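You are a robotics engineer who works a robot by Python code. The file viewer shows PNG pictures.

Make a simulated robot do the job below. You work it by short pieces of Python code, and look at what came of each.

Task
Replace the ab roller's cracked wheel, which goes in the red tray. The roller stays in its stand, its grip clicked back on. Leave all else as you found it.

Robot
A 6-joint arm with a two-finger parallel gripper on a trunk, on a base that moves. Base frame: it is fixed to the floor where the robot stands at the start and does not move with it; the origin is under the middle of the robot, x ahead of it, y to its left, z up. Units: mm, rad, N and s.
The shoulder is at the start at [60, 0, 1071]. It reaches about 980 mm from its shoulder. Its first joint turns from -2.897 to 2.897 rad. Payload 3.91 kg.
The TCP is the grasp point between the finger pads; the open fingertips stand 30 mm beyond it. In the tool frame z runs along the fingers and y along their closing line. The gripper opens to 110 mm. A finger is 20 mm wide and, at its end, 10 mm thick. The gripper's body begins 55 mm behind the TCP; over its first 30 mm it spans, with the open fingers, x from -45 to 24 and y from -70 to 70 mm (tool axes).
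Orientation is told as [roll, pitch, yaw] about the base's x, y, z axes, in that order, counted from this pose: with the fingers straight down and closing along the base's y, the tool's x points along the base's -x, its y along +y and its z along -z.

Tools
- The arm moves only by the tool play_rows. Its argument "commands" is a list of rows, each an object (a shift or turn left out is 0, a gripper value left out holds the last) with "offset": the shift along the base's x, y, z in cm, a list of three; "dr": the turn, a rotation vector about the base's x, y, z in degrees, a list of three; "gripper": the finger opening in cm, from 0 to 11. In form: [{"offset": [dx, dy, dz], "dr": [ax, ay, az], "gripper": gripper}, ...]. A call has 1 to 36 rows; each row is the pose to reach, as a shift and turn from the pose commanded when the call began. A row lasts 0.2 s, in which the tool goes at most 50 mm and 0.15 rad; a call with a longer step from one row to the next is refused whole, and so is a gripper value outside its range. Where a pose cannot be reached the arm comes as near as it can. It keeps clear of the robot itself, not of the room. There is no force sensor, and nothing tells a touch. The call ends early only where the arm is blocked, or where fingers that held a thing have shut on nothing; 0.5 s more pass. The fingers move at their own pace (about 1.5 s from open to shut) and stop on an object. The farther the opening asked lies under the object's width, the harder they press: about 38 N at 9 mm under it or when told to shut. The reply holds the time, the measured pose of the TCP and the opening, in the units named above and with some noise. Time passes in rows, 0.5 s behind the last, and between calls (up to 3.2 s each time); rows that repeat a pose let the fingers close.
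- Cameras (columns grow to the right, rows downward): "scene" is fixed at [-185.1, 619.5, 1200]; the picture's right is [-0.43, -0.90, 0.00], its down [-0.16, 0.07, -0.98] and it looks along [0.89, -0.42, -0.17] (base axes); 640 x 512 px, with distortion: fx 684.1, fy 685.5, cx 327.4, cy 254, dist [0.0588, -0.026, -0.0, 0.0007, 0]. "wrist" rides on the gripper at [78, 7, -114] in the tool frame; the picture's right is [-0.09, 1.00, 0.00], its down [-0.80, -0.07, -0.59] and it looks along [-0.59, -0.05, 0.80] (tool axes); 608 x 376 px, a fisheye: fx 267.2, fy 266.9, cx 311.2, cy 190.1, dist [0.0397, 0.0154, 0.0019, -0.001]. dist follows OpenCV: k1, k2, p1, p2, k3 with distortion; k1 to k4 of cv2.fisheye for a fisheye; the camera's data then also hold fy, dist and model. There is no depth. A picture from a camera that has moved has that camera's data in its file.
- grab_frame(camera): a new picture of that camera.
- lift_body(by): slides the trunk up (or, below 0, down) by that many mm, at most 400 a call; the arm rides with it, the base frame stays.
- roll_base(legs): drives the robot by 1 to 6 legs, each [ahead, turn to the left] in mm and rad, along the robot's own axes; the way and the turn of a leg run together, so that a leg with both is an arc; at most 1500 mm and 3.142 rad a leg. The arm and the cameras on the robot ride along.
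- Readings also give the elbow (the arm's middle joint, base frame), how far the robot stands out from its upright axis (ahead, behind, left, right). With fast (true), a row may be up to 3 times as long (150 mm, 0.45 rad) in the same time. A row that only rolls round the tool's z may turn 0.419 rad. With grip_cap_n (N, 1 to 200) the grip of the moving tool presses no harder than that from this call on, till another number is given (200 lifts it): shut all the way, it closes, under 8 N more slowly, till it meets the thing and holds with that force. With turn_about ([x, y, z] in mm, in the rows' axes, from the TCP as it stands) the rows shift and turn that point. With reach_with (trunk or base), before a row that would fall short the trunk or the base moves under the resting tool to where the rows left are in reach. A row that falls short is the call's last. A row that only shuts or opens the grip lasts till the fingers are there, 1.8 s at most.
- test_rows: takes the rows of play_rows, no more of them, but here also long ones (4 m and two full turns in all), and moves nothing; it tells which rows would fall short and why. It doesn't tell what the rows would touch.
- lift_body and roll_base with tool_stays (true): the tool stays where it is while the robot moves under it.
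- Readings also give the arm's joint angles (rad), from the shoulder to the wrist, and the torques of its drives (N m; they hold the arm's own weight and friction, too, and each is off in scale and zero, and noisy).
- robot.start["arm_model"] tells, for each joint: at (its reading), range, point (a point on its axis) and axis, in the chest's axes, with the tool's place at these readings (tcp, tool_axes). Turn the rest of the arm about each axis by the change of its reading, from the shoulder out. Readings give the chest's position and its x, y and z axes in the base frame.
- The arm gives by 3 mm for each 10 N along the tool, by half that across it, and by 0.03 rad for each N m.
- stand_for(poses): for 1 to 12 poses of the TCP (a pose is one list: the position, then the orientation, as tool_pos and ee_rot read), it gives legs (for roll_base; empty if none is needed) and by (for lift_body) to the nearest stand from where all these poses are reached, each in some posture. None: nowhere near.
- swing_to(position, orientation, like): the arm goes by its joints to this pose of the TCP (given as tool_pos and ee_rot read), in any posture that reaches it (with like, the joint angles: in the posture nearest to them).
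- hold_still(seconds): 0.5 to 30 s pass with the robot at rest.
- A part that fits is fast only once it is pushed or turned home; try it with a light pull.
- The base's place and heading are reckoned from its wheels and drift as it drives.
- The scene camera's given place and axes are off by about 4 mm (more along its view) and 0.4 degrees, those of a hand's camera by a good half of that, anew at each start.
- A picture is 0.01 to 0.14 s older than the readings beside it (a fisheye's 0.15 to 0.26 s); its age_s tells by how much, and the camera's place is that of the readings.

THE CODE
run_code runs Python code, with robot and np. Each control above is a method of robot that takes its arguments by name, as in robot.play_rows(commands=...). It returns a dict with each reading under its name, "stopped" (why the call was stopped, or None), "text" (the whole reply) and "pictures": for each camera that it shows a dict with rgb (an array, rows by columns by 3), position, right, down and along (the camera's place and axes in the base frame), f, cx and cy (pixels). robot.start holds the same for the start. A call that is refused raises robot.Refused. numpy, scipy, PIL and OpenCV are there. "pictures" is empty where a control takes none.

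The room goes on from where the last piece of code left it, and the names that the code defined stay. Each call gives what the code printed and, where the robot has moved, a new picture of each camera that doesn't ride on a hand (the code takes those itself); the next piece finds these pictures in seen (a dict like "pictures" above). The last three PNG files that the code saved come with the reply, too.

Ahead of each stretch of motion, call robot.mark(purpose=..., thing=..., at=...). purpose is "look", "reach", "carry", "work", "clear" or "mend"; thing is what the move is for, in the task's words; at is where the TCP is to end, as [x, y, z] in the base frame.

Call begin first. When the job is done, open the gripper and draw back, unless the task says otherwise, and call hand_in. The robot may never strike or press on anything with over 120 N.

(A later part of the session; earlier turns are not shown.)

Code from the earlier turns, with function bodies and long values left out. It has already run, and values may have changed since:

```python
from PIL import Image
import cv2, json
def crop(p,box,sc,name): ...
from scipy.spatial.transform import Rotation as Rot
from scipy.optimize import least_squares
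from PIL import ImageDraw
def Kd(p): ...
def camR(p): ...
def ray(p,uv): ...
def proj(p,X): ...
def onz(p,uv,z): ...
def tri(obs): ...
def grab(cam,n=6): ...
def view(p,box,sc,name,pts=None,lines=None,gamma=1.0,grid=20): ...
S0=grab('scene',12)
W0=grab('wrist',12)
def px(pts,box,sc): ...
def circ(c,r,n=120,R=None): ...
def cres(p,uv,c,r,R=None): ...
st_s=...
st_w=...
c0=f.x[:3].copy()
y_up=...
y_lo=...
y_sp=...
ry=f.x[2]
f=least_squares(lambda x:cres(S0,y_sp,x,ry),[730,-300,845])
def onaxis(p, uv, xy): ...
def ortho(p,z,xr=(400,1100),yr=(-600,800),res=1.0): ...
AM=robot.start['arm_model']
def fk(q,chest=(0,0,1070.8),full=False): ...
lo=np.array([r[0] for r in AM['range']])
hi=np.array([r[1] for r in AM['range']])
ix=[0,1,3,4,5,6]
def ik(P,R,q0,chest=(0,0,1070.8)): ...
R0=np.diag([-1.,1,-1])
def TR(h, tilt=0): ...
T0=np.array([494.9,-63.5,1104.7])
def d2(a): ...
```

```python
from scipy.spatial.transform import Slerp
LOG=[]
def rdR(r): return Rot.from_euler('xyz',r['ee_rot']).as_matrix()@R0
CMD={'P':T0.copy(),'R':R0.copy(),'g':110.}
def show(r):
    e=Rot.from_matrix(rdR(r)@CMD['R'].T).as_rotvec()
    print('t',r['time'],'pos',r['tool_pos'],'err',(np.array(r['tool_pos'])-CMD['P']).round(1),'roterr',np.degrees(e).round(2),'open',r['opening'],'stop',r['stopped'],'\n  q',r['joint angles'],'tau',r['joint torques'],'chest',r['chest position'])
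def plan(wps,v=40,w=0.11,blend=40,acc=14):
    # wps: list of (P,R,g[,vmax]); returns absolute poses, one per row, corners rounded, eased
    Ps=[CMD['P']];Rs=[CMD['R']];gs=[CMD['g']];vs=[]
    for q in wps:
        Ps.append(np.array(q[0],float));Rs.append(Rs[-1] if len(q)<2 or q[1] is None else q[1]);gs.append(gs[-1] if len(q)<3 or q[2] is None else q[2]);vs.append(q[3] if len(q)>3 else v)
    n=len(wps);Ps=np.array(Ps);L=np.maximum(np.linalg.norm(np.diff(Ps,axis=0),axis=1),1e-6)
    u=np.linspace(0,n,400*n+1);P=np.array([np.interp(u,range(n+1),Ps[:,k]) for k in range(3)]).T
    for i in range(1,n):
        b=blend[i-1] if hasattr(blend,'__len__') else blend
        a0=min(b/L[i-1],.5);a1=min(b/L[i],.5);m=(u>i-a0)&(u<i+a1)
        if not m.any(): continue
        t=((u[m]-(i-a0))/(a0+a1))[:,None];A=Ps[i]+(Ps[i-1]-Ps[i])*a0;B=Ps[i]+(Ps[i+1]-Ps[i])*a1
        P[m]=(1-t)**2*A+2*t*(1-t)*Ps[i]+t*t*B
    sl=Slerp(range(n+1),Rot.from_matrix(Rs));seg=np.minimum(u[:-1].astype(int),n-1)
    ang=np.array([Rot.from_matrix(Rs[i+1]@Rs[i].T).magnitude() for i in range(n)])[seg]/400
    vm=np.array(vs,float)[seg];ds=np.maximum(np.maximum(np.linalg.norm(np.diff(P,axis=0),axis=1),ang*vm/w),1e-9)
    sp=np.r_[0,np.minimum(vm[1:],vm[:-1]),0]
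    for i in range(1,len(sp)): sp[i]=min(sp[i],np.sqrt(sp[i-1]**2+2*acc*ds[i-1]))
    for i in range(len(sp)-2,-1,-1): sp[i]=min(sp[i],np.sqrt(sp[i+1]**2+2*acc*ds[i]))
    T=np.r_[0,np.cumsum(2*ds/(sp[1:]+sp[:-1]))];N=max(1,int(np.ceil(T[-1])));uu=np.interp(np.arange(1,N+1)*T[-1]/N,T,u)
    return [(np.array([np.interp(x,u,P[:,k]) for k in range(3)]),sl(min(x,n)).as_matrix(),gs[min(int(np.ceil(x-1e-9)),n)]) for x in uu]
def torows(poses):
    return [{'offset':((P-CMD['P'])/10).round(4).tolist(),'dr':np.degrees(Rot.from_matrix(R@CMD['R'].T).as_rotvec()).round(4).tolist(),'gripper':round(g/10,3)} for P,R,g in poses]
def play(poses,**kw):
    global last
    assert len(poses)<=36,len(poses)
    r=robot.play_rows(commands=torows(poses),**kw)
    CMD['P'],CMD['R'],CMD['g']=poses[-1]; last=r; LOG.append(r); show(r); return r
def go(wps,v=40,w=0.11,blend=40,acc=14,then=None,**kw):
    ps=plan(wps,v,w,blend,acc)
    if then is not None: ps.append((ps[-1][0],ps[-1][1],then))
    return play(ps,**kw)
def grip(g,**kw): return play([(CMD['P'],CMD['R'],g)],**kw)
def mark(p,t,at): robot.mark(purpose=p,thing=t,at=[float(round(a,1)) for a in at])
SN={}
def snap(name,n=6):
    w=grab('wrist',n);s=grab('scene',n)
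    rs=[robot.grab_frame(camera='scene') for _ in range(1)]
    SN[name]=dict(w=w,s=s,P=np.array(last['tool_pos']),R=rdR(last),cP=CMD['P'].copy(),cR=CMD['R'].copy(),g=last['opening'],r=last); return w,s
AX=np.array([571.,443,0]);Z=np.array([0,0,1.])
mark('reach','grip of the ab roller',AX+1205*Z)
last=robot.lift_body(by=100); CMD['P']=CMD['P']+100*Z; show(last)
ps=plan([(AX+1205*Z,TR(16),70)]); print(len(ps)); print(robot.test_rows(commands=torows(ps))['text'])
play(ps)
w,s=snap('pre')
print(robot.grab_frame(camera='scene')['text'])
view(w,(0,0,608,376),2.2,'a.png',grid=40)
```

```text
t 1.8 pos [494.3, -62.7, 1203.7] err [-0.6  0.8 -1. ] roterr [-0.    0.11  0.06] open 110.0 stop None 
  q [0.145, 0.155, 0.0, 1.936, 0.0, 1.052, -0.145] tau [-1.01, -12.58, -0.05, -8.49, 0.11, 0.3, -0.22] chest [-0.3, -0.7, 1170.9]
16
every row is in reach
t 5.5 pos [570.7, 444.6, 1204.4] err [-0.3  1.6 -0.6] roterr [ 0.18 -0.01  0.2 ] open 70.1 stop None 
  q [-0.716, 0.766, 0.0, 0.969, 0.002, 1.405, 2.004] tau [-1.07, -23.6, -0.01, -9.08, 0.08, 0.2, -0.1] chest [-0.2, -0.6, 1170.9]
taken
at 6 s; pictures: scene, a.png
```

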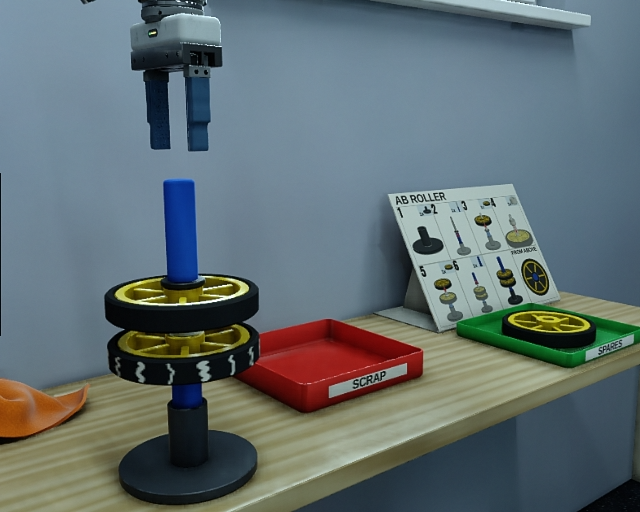

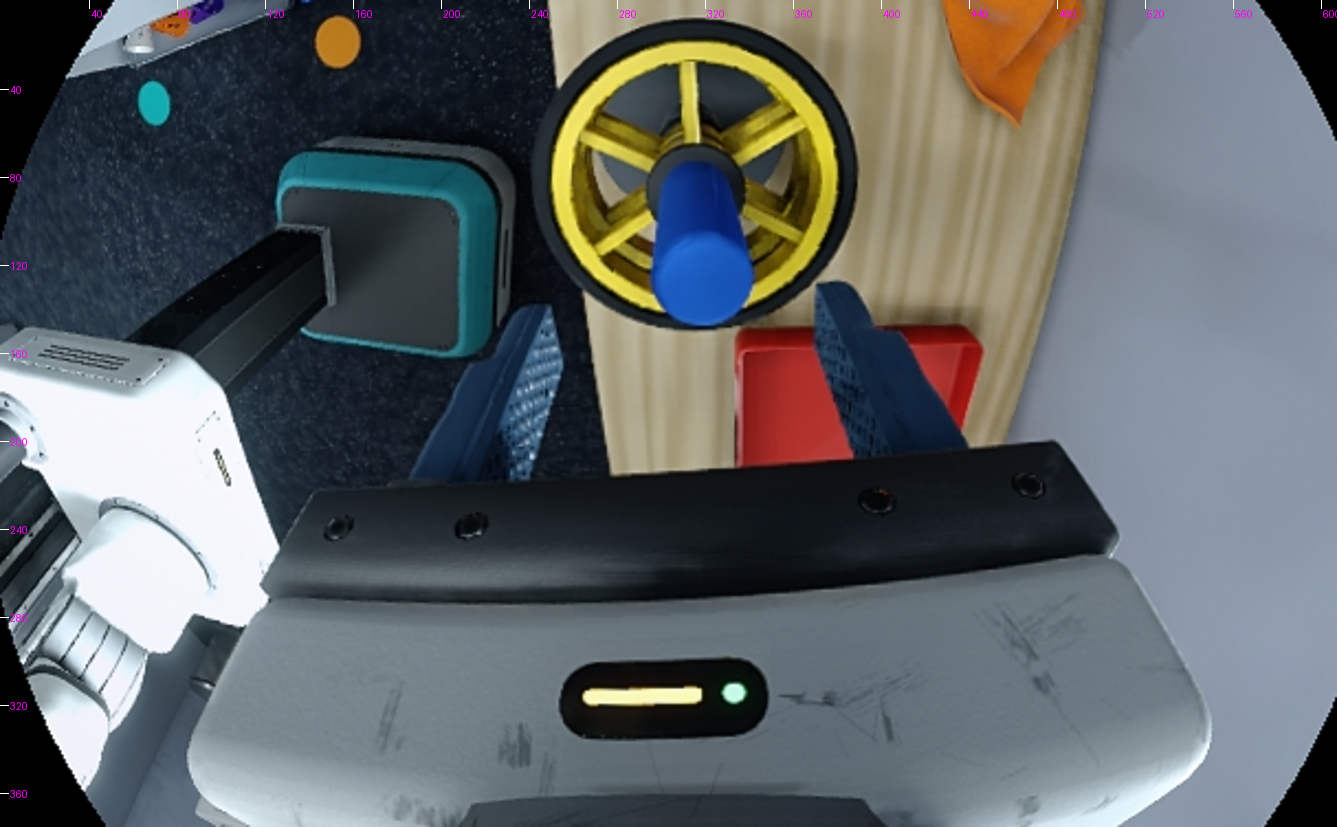

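```python
from scipy.ndimage import map_coordinates, gaussian_filter
def chan(p,k):
    a=np.asarray(p['rgb'],float);r,g,b=a[...,0],a[...,1],a[...,2]
    return {'lum':(r+g)/2,'gray':(r+g+b)/3,'yel':(r+g)/2-b,'blue':b-r}[k]
def edges(p,c,r,k='lum',sign=-1,win=4,R=None,n=120,thr=8,mask=None):
    I=chan(p,k);Q=proj(p,circ(c,r,n,R));Q2=proj(p,circ(c,r+.5,n,R));T=np.roll(Q,-1,0)-np.roll(Q,1,0);N=np.c_[T[:,1],-T[:,0]];N/=np.linalg.norm(N,axis=1)[:,None]
    N*=np.sign(((Q2-Q)*N).sum(1))[:,None];s=np.arange(-win,win+.01,.25);out=[]
    for i,(q,nn) in enumerate(zip(Q,N)):
        if mask is not None and not mask(360*i/n,q): continue
        X=q+s[:,None]*nn
        if X.min()<1 or X[:,0].max()>I.shape[1]-2 or X[:,1].max()>I.shape[0]-2: continue
        v=map_coordinates(I,[X[:,1],X[:,0]],order=1);g=sign*np.gradient(gaussian_filter(v,2,mode='nearest'),.25);j=np.argmax(g)
        if g[j]>thr and 0<j<len(s)-1:
            d=.5*(g[j-1]-g[j+1])/(g[j-1]-2*g[j]+g[j+1]);out.append(q+(s[j]+.25*d)*nn)
    return np.array(out)
def fitc(p,c,r,k='lum',sign=-1,wins=(6,3,2),fixz=False,freer=False,thr=15,mask=None):
    c=np.array(c,float)
    for win in wins:
        E=edges(p,c,r,k,sign,win,thr=thr,mask=mask)
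        un=lambda x:(np.r_[x[:2],c[2] if fixz else x[2]],x[3] if freer else r)
        f=least_squares(lambda x:cres(p,E,*un(x)),np.r_[c,r],loss='soft_l1',f_scale=.3);c,r=un(f.x)
    return c,r,E,np.median(abs(f.fun))
w,s=SN['pre']['w'],SN['pre']['s']
RY=74.3
e0=px([(553,180),(600,75),(695,41),(790,75),(838,175),(800,275),(750,308),(640,307),(580,260)],(0,0),2.2)
f=least_squares(lambda x:cres(w,e0,x,RY),[571,443,1027]);c,r,E,m=fitc(w,f.x,RY,wins=(3,2));print('rim',c,len(E),m);E_pre=E
e1=px([(652,275),(702,325),(753,272),(702,232),(667,310),(740,307)],(0,0),2.2)
f=least_squares(lambda x:cres(w,e1,x,16.6),[571,443,1147]);print('gtop',f.x,f.fun.round(1))
e2=px([(646,190),(694,144),(744,187),(660,158),(730,157)],(0,0),2.2)
f=least_squares(lambda x:cres(w,e2,np.r_[x[:2],c[2]+10],x[2]),[571,443,24]);print('flange',f.x,f.fun.round(1))
def tips(S):
    g=S['g']/2
    return S['P']+np.array([[x,y,30] for y in(-g-10,-g,g,g+10) for x in(-10,10)])@S['R'].T
view(w,(220,0,420,180),6,'a.png',pts=proj(w,tips(SN['pre'])),lines=[E])
view(s,(115,0,245,200),6,'b.png',pts=proj(s,tips(SN['pre'])),gamma=.7)
```

```text
rim [ 573.94333551  447.63377356 1017.60190896] 111 0.16673659674157817
gtop [ 574.41604431  446.93694778 1139.37336554] [ 0.2  0.4  0.3 -0.1 -0.3 -0.4]
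flange [573.54364725 448.00807938  24.50105382] [ 0.  -0.1 -0.1  0.   0.2]
at 6 s; pictures: a.png, b.png
```

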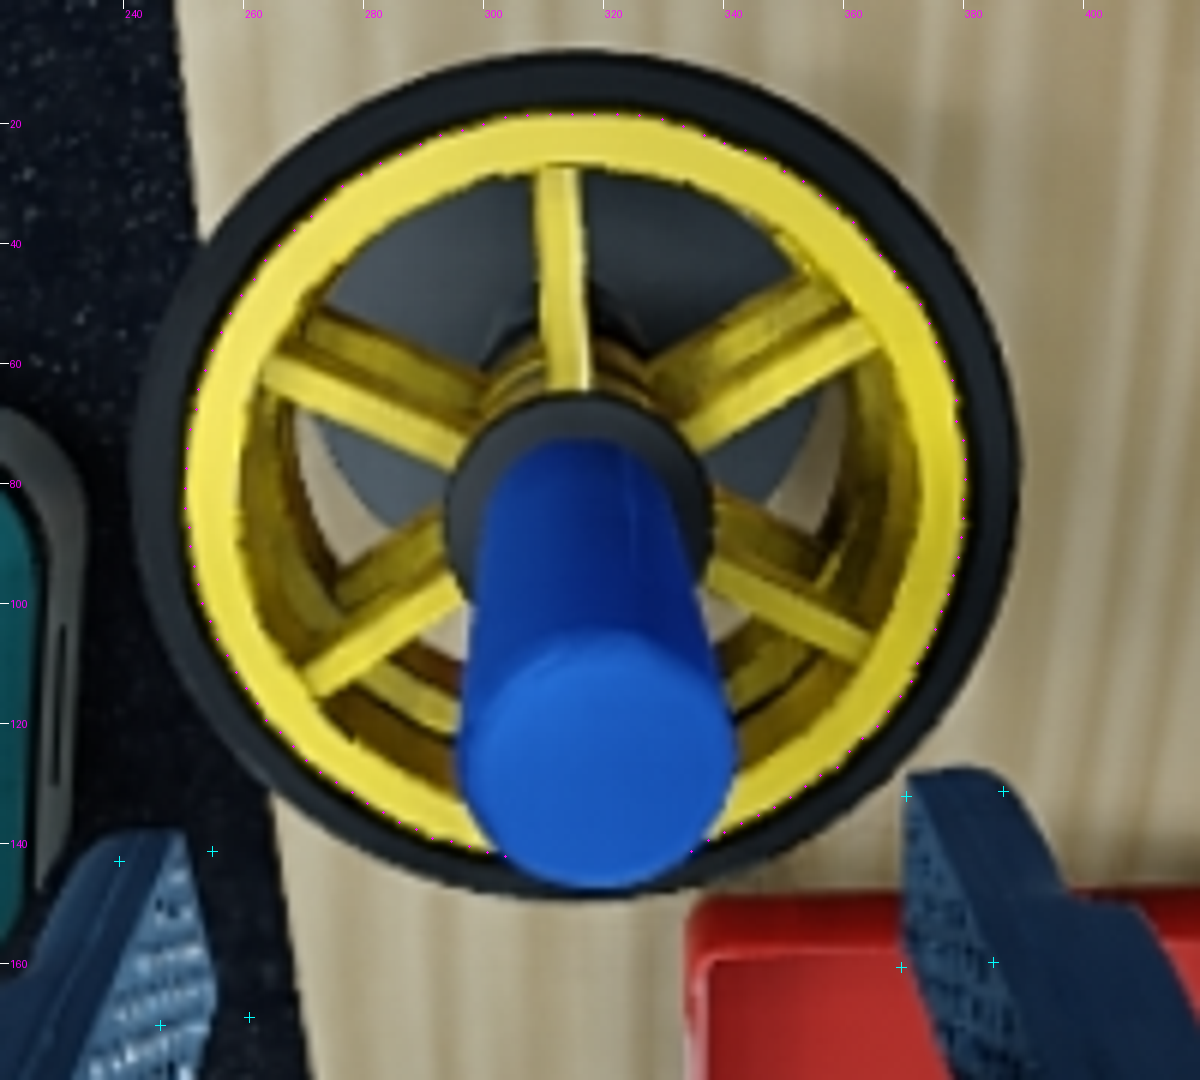

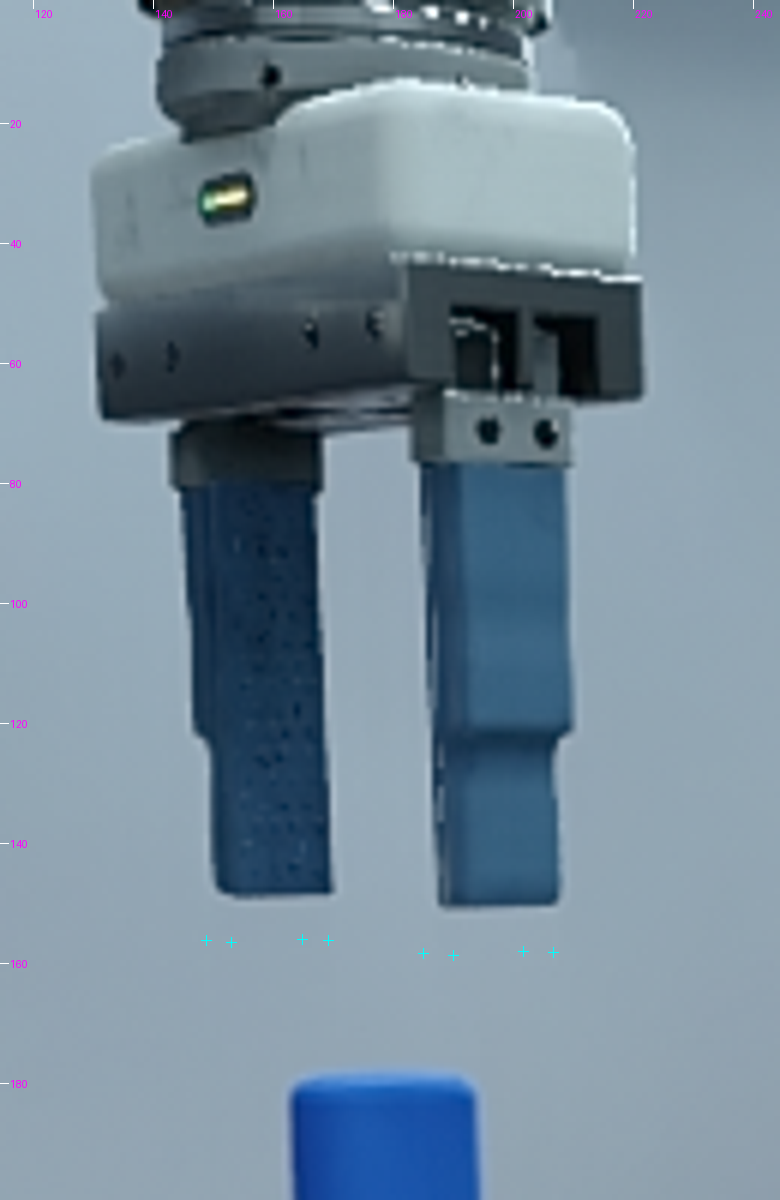

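```python
S=SN['pre']
print((S['w']['position']-S['P'])@S['R'],(S['R'].T@camR(S['w'])).T.round(4))
print((W0['position']-T0)@R0,(R0.T@camR(W0)).T.round(4))
for i in range(4):
    r=robot.grab_frame(camera='wrist');print(r.keys(),r['pictures']['wrist']['position'],r['pictures']['wrist']['along'])
print(proj(W0,T0+np.array([[10,-55,30],[-10,-55,30],[10,55,30],[-10,55,30]])@R0.T))
print(proj(W0,W0['position']+100*ray(W0,[(218.5,141.5),(403,126),(560,110)])))
```

```text
[  77.47990645    5.24250596 -115.46289546] [[-8.880e-02  9.961e-01 -8.000e-04]
 [-8.004e-01 -7.180e-02 -5.951e-01]
 [-5.928e-01 -5.210e-02  8.037e-01]]
[  78.1    7.4 -114. ] [[-8.760e-02  9.962e-01 -2.000e-04]
 [-8.016e-01 -7.060e-02 -5.937e-01]
 [-5.914e-01 -5.190e-02  8.047e-01]]
dict_keys(['stopped', 'text', 'taken', 'pictures']) [ 554.1  520.1 1320.1] [ 0.1154 -0.5812 -0.8054]
dict_keys(['stopped', 'text', 'taken', 'pictures']) [ 554.1  520.1 1320.1] [ 0.1154 -0.5812 -0.8054]
dict_keys(['stopped', 'text', 'taken', 'pictures']) [ 554.1  520.1 1320.1] [ 0.1154 -0.5812 -0.8054]
dict_keys(['stopped', 'text', 'taken', 'pictures']) [ 554.1  520.1 1320.1] [ 0.1154 -0.5812 -0.8054]
[[220.81780815 147.550393  ]
 [228.66644558 174.26133837]
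 [399.75384234 133.30107413]
 [397.17388939 161.69129097]]
[[218.5 141.5]
 [403.  126. ]
 [560.  110. ]]
at 6 s; pictures: none, as the robot has not moved
```

```python
MP0=np.array([78.1,7.2,-114.]);MR0=R0.T@camR(W0)
SN['start']=dict(w=W0,s=S0,P=T0,R=R0,cP=T0,cR=R0,g=110.)
def rv(v): return Rot.from_rotvec(v).as_matrix()
def setcam(p,pos,R):
    q=dict(p);q['position']=np.array(pos);q['right'],q['down'],q['along']=R.T;return q
def bestpose(S):
    Rc=camR(S['w'])@MR0.T;Pc=S['w']['position']-Rc@MP0
    return (Pc+S['P']+S['cP'])/3,Rot.from_matrix([Rc,S['R']]).mean().as_matrix()
def cres(p,uv,c,r,R=None):
    Q=proj(p,circ(c,r,360,R));uv=np.reshape(uv,(-1,2));i=((uv[:,None]-Q[None])**2).sum(2).argmin(1)
    t=Q[(i+1)%360]-Q[i-1];t/=np.linalg.norm(t,axis=1)[:,None];d=uv-Q[i]
    return t[:,0]*d[:,1]-t[:,1]*d[:,0]
def latres(p,uv,xy):
    v=ray(p,uv).reshape(-1,3);h=v[:,:2]/np.linalg.norm(v[:,:2],axis=1)[:,None];d=np.array(p['position'])[:2]-xy
    return h[:,0]*d[1]-h[:,1]*d[0]
lab=[((328.4,385.8),(469.7,161.9)),((328.4,397.7),(466.3,156.9)),((406.4,362.4),(389.1,183.9)),((406.4,373.2),(387.5,178.1))]
gl=px([(440,105),(466,680)],(90,165),6);gr=px([(626,100),(647,675)],(90,165),6)
def unpack(x):
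    sc=setcam(S0,S0['position']+x[:3],rv(x[3:6]/1000)@camR(S0));mp=MP0+x[6:9];mr=rv(x[9:12]/1000)@MR0;T={}
    for i,n in enumerate(['start','pre']):
        P,R=bestpose(SN[n]);P=P+x[12+6*i:15+6*i];R=rv(x[15+6*i:18+6*i]/1000)@R;T[n]=(P,R,setcam(SN[n]['w'],P+R@mp,R@mr))
    return sc,mp,mr,T
def res(x,det=False):
    sc,mp,mr,T=unpack(x);xy=x[24:26];zs,rs,zu,ru,zl,zg,rg,eg=x[26:34];Lb=x[34:46].reshape(4,3)
    o={'prior':x[:24]/np.r_[[5]*3,[7]*3,[2.5]*3,[4]*3,[.6]*3,[2]*3,[.6]*3,[2]*3]}
    w0=T['start'][2];w1=T['pre'][2]
    o['st']=np.r_[cres(sc,st_s,[*xy,zs],rs),cres(w0,st_w,[*xy,zs],rs)]/.6
    o['rim']=np.r_[cres(sc,y_up,[*xy,zu],ru),cres(sc,y_lo,[*xy,zl],ru),cres(w1,E_pre[::5],[*xy,zu],ru)]/.4
    o['g']=np.r_[cres(w1,e1,[*xy,zg],rg-.3),latres(sc,gl,xy)-rg,latres(sc,gr,xy)+rg,(proj(sc,[*xy,zg])[1]-181.7)/2]/.4
    o['lab']=np.r_[(proj(sc,Lb)-[a for a,b in lab]).ravel(),(proj(w0,Lb)-[b for a,b in lab]).ravel()]/.5
    tp=lambda n,pts:T[n][0]+np.array(pts)@T[n][1].T
    a=55+eg;b=35+eg
    o['tw']=np.r_[(proj(w0,tp('start',[[10,-a,30],[-10,-a,30],[10,a,30],[-10,a,30]]))-[(218.5,141.5),(225,167),(403,126),(401,154)]).ravel(),(proj(w1,tp('pre',[[10,-b,30],[-10,-b,30],[10,b,30],[-10,b,30]]))-[(249.5,138),(255.3,165),(370,128),(369.5,156)]).ravel()]/.8
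    o['ts']=np.r_[(proj(sc,tp('pre',[[-10,b,30],[10,-b,30]]))-px([(333,893),(439,906)],(115,0),6)).ravel(),(proj(sc,tp('start',[[10,a,30],[-10,-a,30]]))-px([(198,1130),(466,1098)],(510,0),5)).ravel()]/.6
    return o if det else np.concatenate(list(o.values()))
x0=np.r_[np.zeros(24),573,446,815,80,1020,74,964,1141,16.5,1,660,215,840,660,216,823,697,61,842,695,62,825]
f=least_squares(res,x0,x_scale=1.0,diff_step=None);np.set_printoptions(suppress=True,linewidth=160,precision=2)
sd=np.sqrt(np.diag(np.linalg.inv(f.jac.T@f.jac)))
print(f.x[:12],sd[:12]);print(f.x[12:24]);print(f.x[24:34],sd[24:34]);print(f.x[34:])
for k,v in res(f.x,True).items(): print(k,v.round(1))
SC,MP,MR,T=unpack(f.x);XB=f.x.copy();print(T['pre'][0],(np.r_[f.x[24:26],f.x[31]]-T['pre'][0])@T['pre'][1])
```

```text
[ 1.93 -1.22 -3.85  3.59  4.42  2.14 -3.61 -0.13 -0.96 -0.49 -4.36  2.86] [2.34 2.11 1.55 0.98 1.79 2.87 0.54 0.4  0.71 1.71 2.1  2.09]
[ 0.07 -0.14  0.12 -0.59 -0.21 -0.95 -0.1   0.15 -0.07  0.06 -1.28  0.19]
[ 576.39  443.64  812.02   80.11 1018.43   74.35  961.6  1140.64   16.8     1.52] [0.64 0.67 1.17 0.3  0.72 0.23 0.82 0.84 0.13 0.27]
[669.56 216.77 832.26 668.35 217.62 815.02 707.99  60.81 831.78 706.61  61.53 814.57]
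prior [ 0.4 -0.2 -0.8  0.5  0.6  0.3 -1.4 -0.1 -0.4 -0.1 -1.1  0.7  0.1 -0.2  0.2 -0.3 -0.1 -0.5 -0.2  0.3 -0.1  0.  -0.6  0.1]
st [-0.6 -0.6  0.1 -0.   0.2  0.2 -1.1 -0.4  0.4 -0.6 -0.  -0.3  0.1 -0.4  0.8 -1.1 -0.2  0.5  1.1  1.8  1.2  0.6 -1.2 -0.6  1.   2.   1.7]
rim [ 1.1  0.2  0.1  0.7 -0.1 -0.7 -1.   0.9 -0.7  0.3  0.3 -0.1 -0.  -1.   0.2 -1.3 -0.1  0.7  0.   0.4  0.2  0.4  0.4 -0.7 -0.5 -0.3 -0.6 -1.1  0.1  1.1 -0.
 -0.   0.3 -0.6 -0.1  0.3  0.   0.  -0.  -0.4  0.3  0.7 -0.5 -0.3  0.4 -0.7  0.8  0.5 -0.9]
g [ 0.3  1.4  0.8 -0.4 -0.7 -0.7  0.2  0.1  0.6  0.7 -1. ]
lab [-0.1 -0.1 -0.4 -0.4  0.5  0.4  0.3  0.2 -0.1 -0.2 -0.5 -0.6  0.5  0.6  0.3  0.4]
tw [-0.4 -0.5  1.5  1.5 -0.3 -0.4 -1.   0.7 -0.9 -0.7 -0.1  0.5  0.6 -1.   0.3  0.5]
ts [ 0.1  0.3 -0.6 -0.1 -0.9  0.4 -0.1 -0.4]
[ 570.14  443.77 1205.06] [-1.98  5.81 64.44]
at 6 s; pictures: none, as the robot has not moved
```

```python
def cal(name):
    S=SN[name];P,R=bestpose(S);S['bP'],S['bR']=P,R
    return setcam(S['w'],P+R@MP,R@MR),setcam(S['s'],SC['position'],camR(SC))
def look(name,n=6):
    snap(name,n);return cal(name)
AX=np.array([577.0,443.0,0]);ZG=1112
mark('reach','grip of the ab roller',AX+ZG*Z)
go([(AX+1180*Z,None,60),(AX+ZG*Z,)],v=25,blend=15,then=0)
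w,s=look('g0');view(w,(180,0,440,240),4,'a.png')
mark('work','grip of the ab roller',AX+(ZG+25)*Z)
go([(AX+(ZG+25)*Z,)],v=5)
w,s=look('g1');view(s,(80,100,290,512),3,'b.png',gamma=.7)
```

```text
t 8.2 pos [577.6, 444.1, 1111.6] err [ 0.6  1.1 -0.4] roterr [-0.02  0.06  0.09] open 33.2 stop None 
  q [-0.709, 0.831, 0.0, 1.101, 0.002, 1.21, 1.997] tau [-0.81, -25.97, 0.18, -9.68, 0.14, 0.16, -0.17] chest [0.1, -0.5, 1170.9]
t 9.9 pos [576.8, 443.0, 1136.2] err [-0.2  0.  -0.8] roterr [-0.16  0.13  0.09] open 32.7 stop None 
  q [-0.709, 0.812, 0.0, 1.066, 0.0, 1.264, 1.997] tau [-0.91, -29.95, 0.23, -11.34, 0.19, 0.11, -0.18] chest [1.1, 0.2, 1170.7]
at 10 s; pictures: scene, a.png, b.png
```

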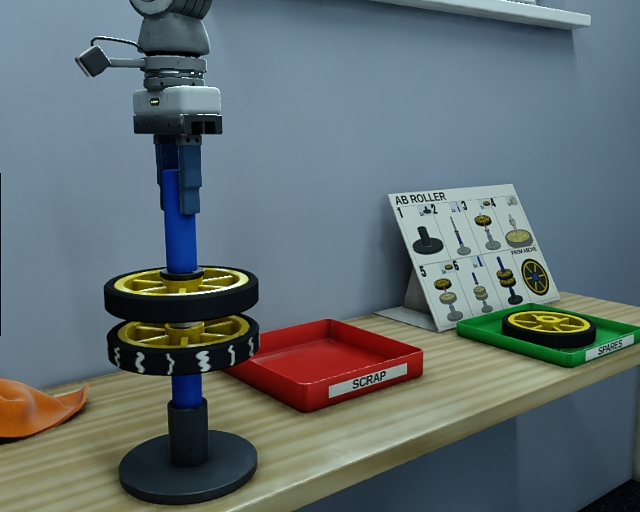

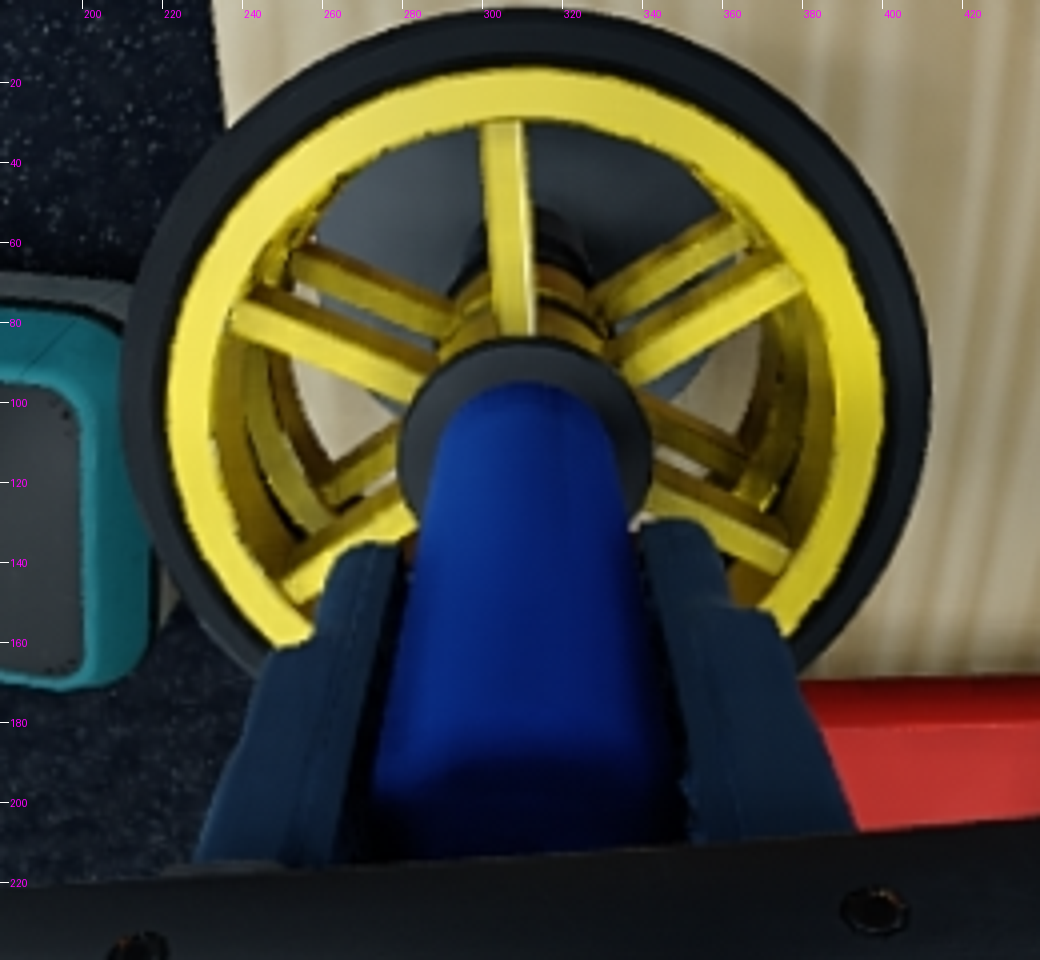

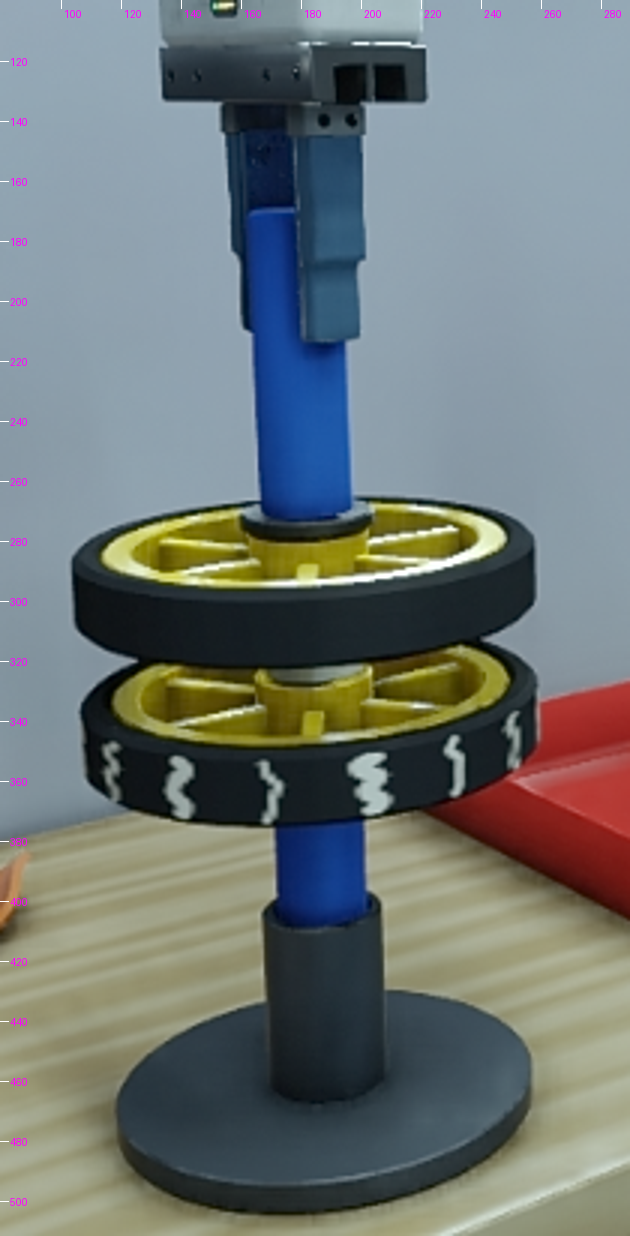

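```python
w,s=look('g1b')
ims=[]
for n in('pre','g0','g1','g1b'):
    view(SN[n]['s'],(130,100,240,512),3,'t.png',gamma=.7);ims.append(np.array(Image.open('t.png')))
Image.fromarray(np.hstack(ims)).save('a.png')
view(w,(180,0,440,240),4,'b.png')
d=np.abs(SN['g1b']['s']['rgb']-SN['pre']['s']['rgb'])*4;view({'rgb':d},(90,330,290,512),5,'c.png')
for n in('pre','g0','g1','g1b'):
    w_,s_=cal(n);z0=1018.4 if n in('pre','g0') else 1030
    print(n,SN[n]['bP'],fitc(w_,[576.4,443.6,z0],RY)[::3],fitc(s_,[576.4,443.6,z0],RY,wins=(3,2))[::3])
```

```text
pre [ 570.24  443.62 1205.13] (array([ 576.25,  443.34, 1018.13]), np.float64(0.15893388938384403)) (array([ 579.57,  442.78, 1017.44]), np.float64(0.13947513828113556))
g0 [ 576.87  443.71 1112.16] (array([ 576.81,  443.82, 1018.43]), np.float64(0.1490009939403224)) (array([ 579.46,  442.77, 1017.44]), np.float64(0.15772295659368196))
g1 [ 577.6   443.43 1137.19] (array([ 576.98,  443.76, 1028.77]), np.float64(0.17676587172015185)) (array([ 579.79,  443.05, 1027.99]), np.float64(0.13508893374460434))
g1b [ 577.6   443.43 1137.19] (array([ 576.98,  443.76, 1028.76]), np.float64(0.17594185191861528)) (array([ 579.8 ,  443.05, 1027.99]), np.float64(0.13386897021453417))
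at 10 s; pictures: a.png, b.png, c.png
```

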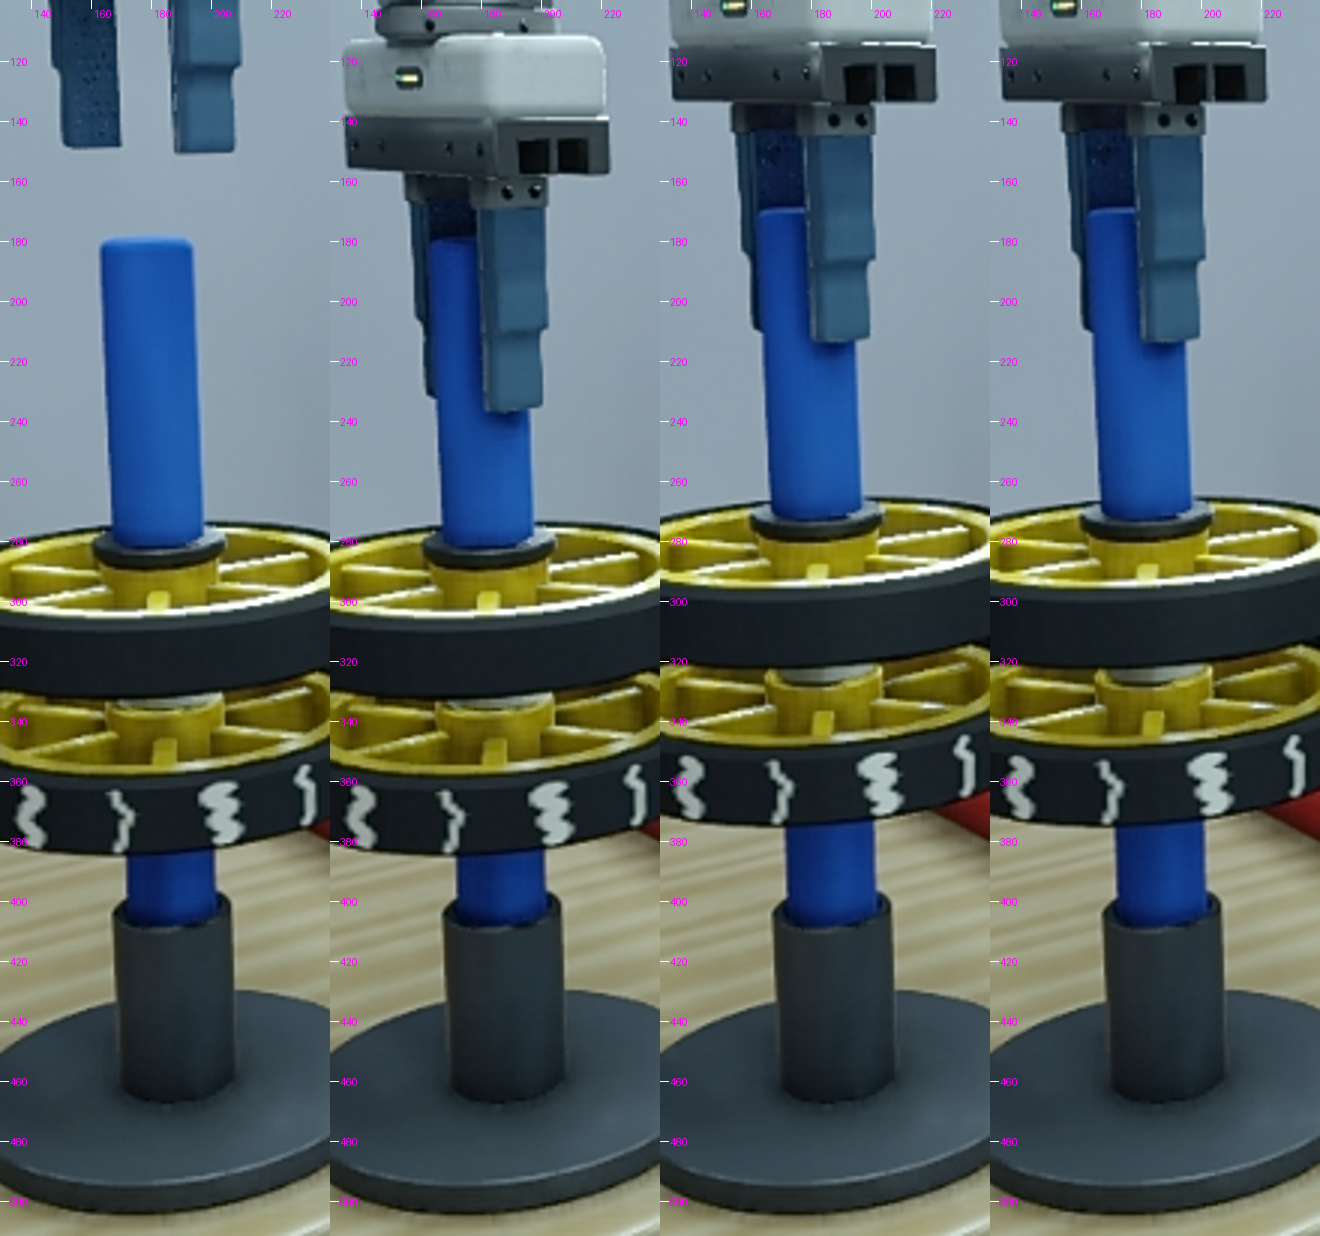

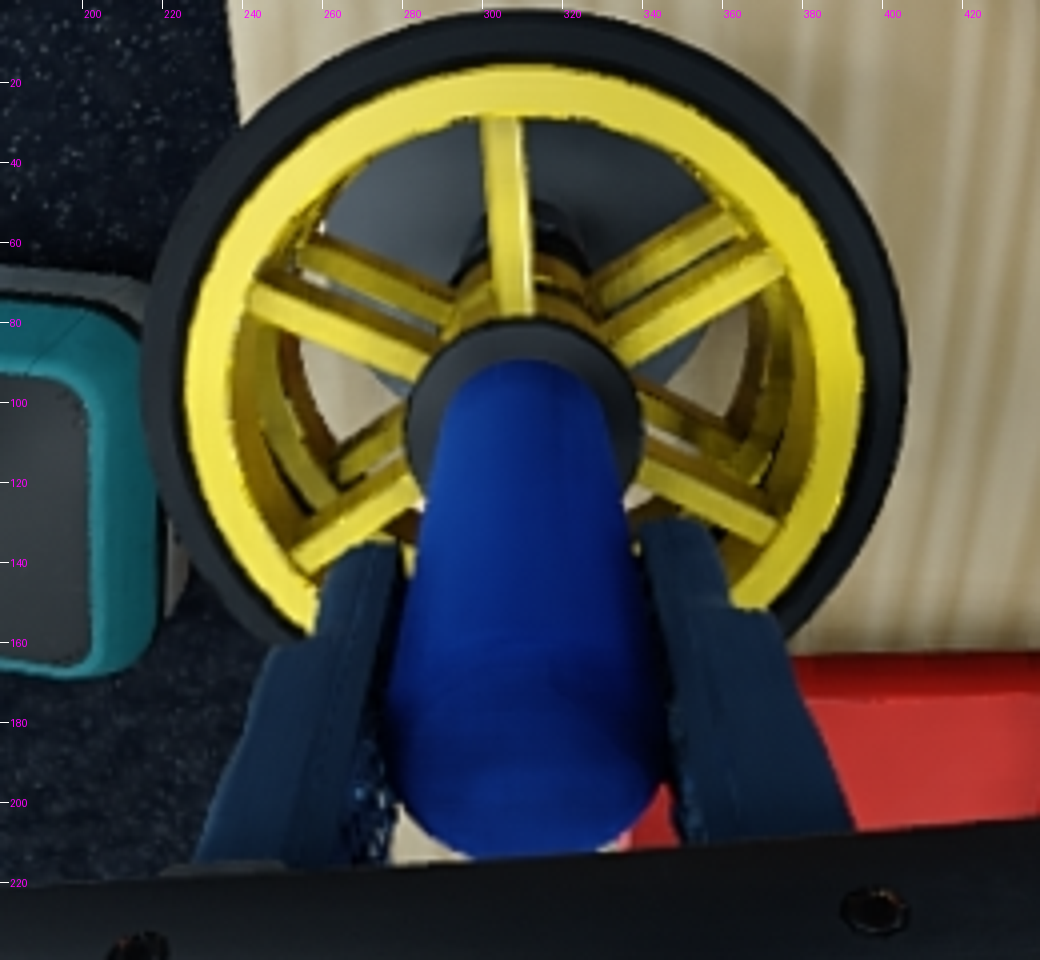

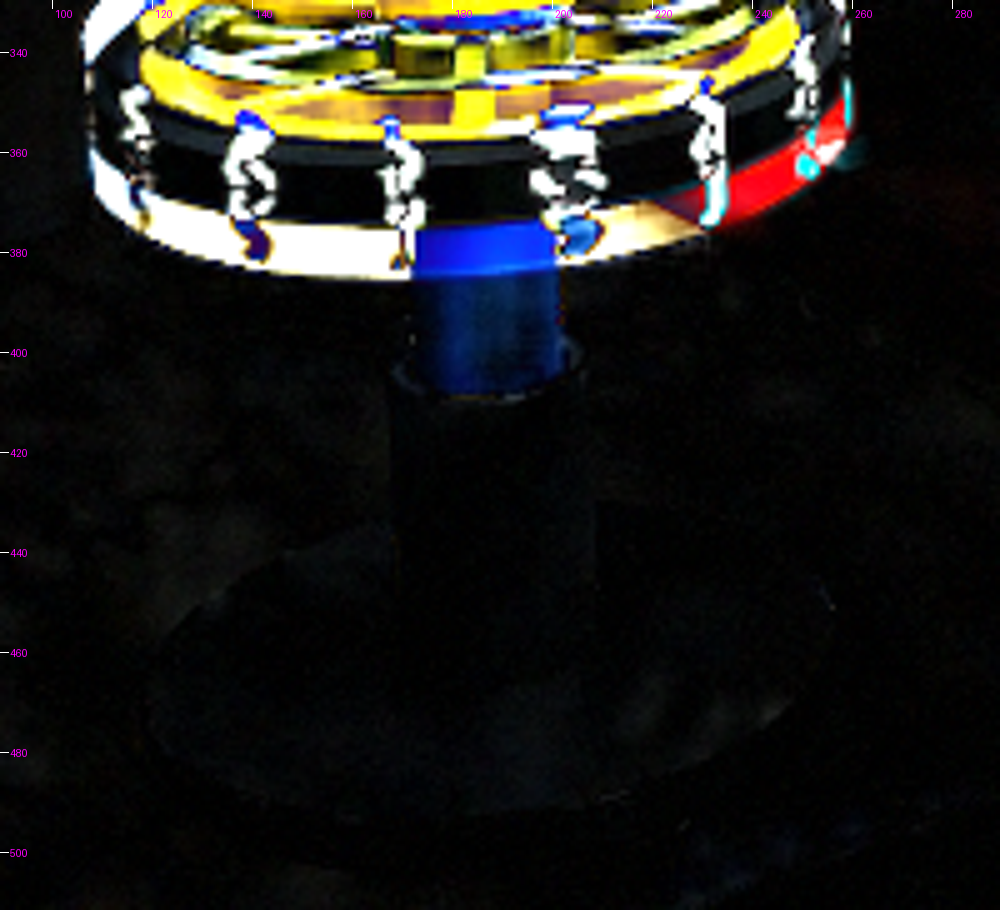

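```python
s=grab('scene',60)
src=px([(90,121),(712,68),(951,645),(344,803)],(370,170),5).astype(np.float32)
H=cv2.getPerspectiveTransform(src,np.float32([(0,0),(1500,0),(1500,1060),(0,1060)]))
a=s['rgb'];a2=a+1.0*(a-gaussian_filter(a,(.9,.9,0)))
Image.fromarray(np.clip(cv2.warpPerspective(a2,H,(1500,1060),flags=cv2.INTER_LANCZOS4)*1.35,0,255).astype(np.uint8)).save('a.png')
view(s,(150,360,225,480),10,'b.png',gamma=.5)
for r in LOG: print(r['text'],'\n')
```

```text
time: 5.5
tool_pos: [570.7, 444.6, 1204.4]
ee_rot: [0.001, 0.003, -1.288]
opening: 70.1
joint angles: [-0.716, 0.766, 0.0, 0.969, 0.002, 1.405, 2.004]
joint torques: [-1.07, -23.6, -0.01, -9.08, 0.08, 0.2, -0.1]
elbow: [287.1, 202.3, 1431.8]
joints allow a turn about the tool's z of: [0.873, -4.887]
trunk travel left (down, up): [-596.0, 14.0]
robot x, y, heading: [-1.1, -2.2, 0.0]
stands out: [631.0, 260.0, 545.0, 263.0]
chest position: [-0.2, -0.6, 1170.9]
chest axes: [[1.0, 0.0, -0.0001], [0.0, 1.0, 0.0], [0.0001, 0.0, 1.0]] 

time: 8.2
tool_pos: [577.6, 444.1, 1111.6]
ee_rot: [-0.001, 0.0, -1.29]
opening: 33.2
joint angles: [-0.709, 0.831, 0.0, 1.101, 0.002, 1.21, 1.997]
joint torques: [-0.81, -25.97, 0.18, -9.68, 0.14, 0.16, -0.17]
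elbow: [303.3, 208.6, 1413.3]
joints allow a turn about the tool's z of: [0.873, -4.887]
trunk travel left (down, up): [-596.0, 14.0]
robot x, y, heading: [-1.1, -2.2, 0.0]
stands out: [637.0, 260.0, 545.0, 263.0]
chest position: [0.1, -0.5, 1170.9]
chest axes: [[1.0, -0.0001, -0.0003], [0.0001, 1.0, -0.0002], [0.0003, 0.0002, 1.0]] 

time: 9.9
tool_pos: [576.8, 443.0, 1136.2]
ee_rot: [-0.003, -0.002, -1.29]
opening: 32.7
joint angles: [-0.709, 0.812, 0.0, 1.066, 0.0, 1.264, 1.997]
joint torques: [-0.91, -29.95, 0.23, -11.34, 0.19, 0.11, -0.18]
elbow: [298.9, 206.9, 1418.9]
joints allow a turn about the tool's z of: [0.873, -4.887]
trunk travel left (down, up): [-596.0, 14.0]
robot x, y, heading: [-1.1, -2.2, 0.0]
stands out: [638.0, 260.0, 545.0, 263.0]
chest position: [1.1, 0.2, 1170.7]
chest axes: [[1.0, -0.0001, -0.0006], [0.0001, 1.0, -0.0004], [0.0006, 0.0004, 1.0]]
at 10 s; pictures: a.png, b.png
```

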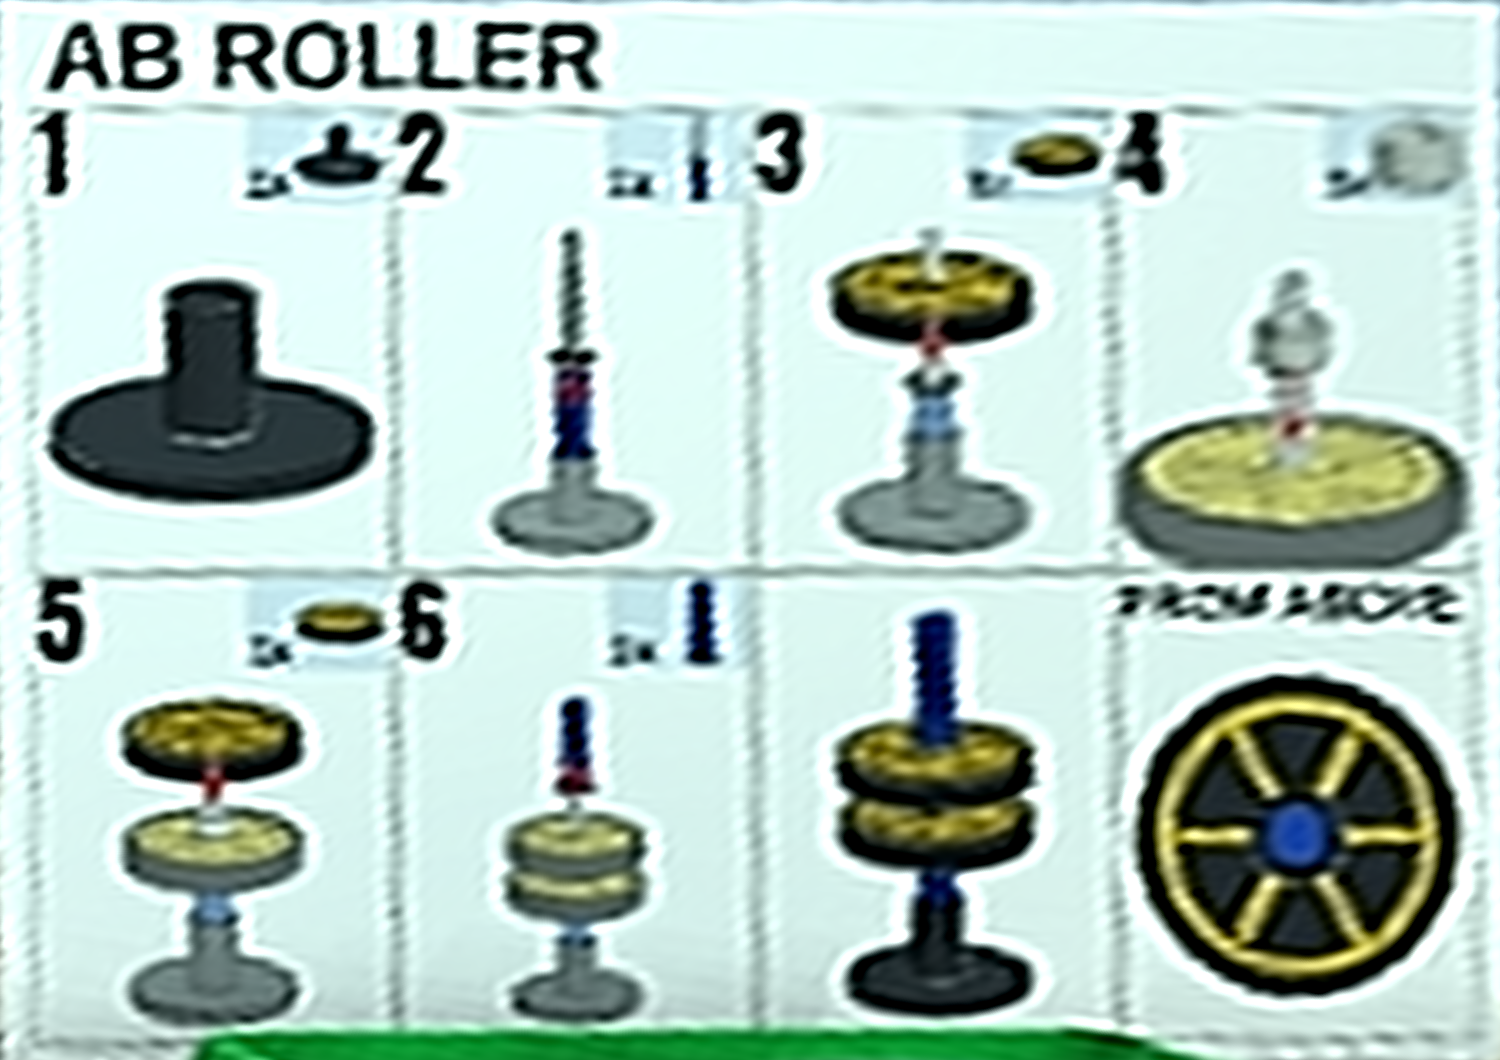

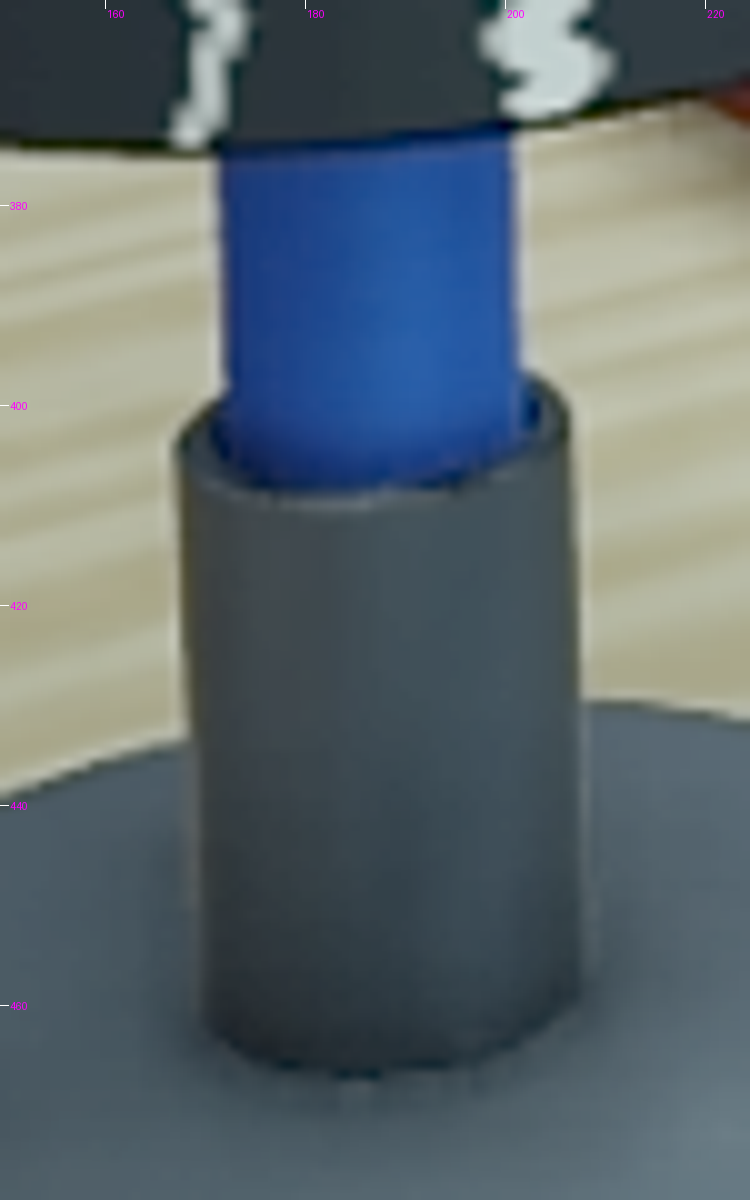

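```python
def state(n,z0=1018.4):
    w_,s_=look(n,4);c=fitc(s_,[578,443,z0],RY,wins=(4,2))[0];print('   rim(scene)',c,'rim(wrist)',fitc(w_,[576.6,443.6,c[2]+1],RY)[0],'tcp',SN[n]['bP'])
    return w_,s_
mark('mend','ab roller into its stand',AX+1120*Z)
go([(AX+1120*Z,)],v=4)
w,s=state('g2')
view(w,(180,0,440,240),4,'a.png')
```

```text
t 11.1 pos [576.0, 444.3, 1125.7] err [-1.   1.3  5.7] roterr [-0.13  0.02  0.09] open 32.7 stop None 
  q [-0.71, 0.824, 0.0, 1.075, 0.0, 1.243, 1.998] tau [-1.43, -22.32, 0.44, -7.19, 0.15, -0.1, -0.15] chest [-0.4, 0.4, 1170.8]
   rim(scene) [ 579.11  444.11 1017.54] rim(wrist) [ 576.19  444.39 1015.81] tcp [ 576.65  444.03 1124.25]
at 11 s; pictures: scene, a.png
```

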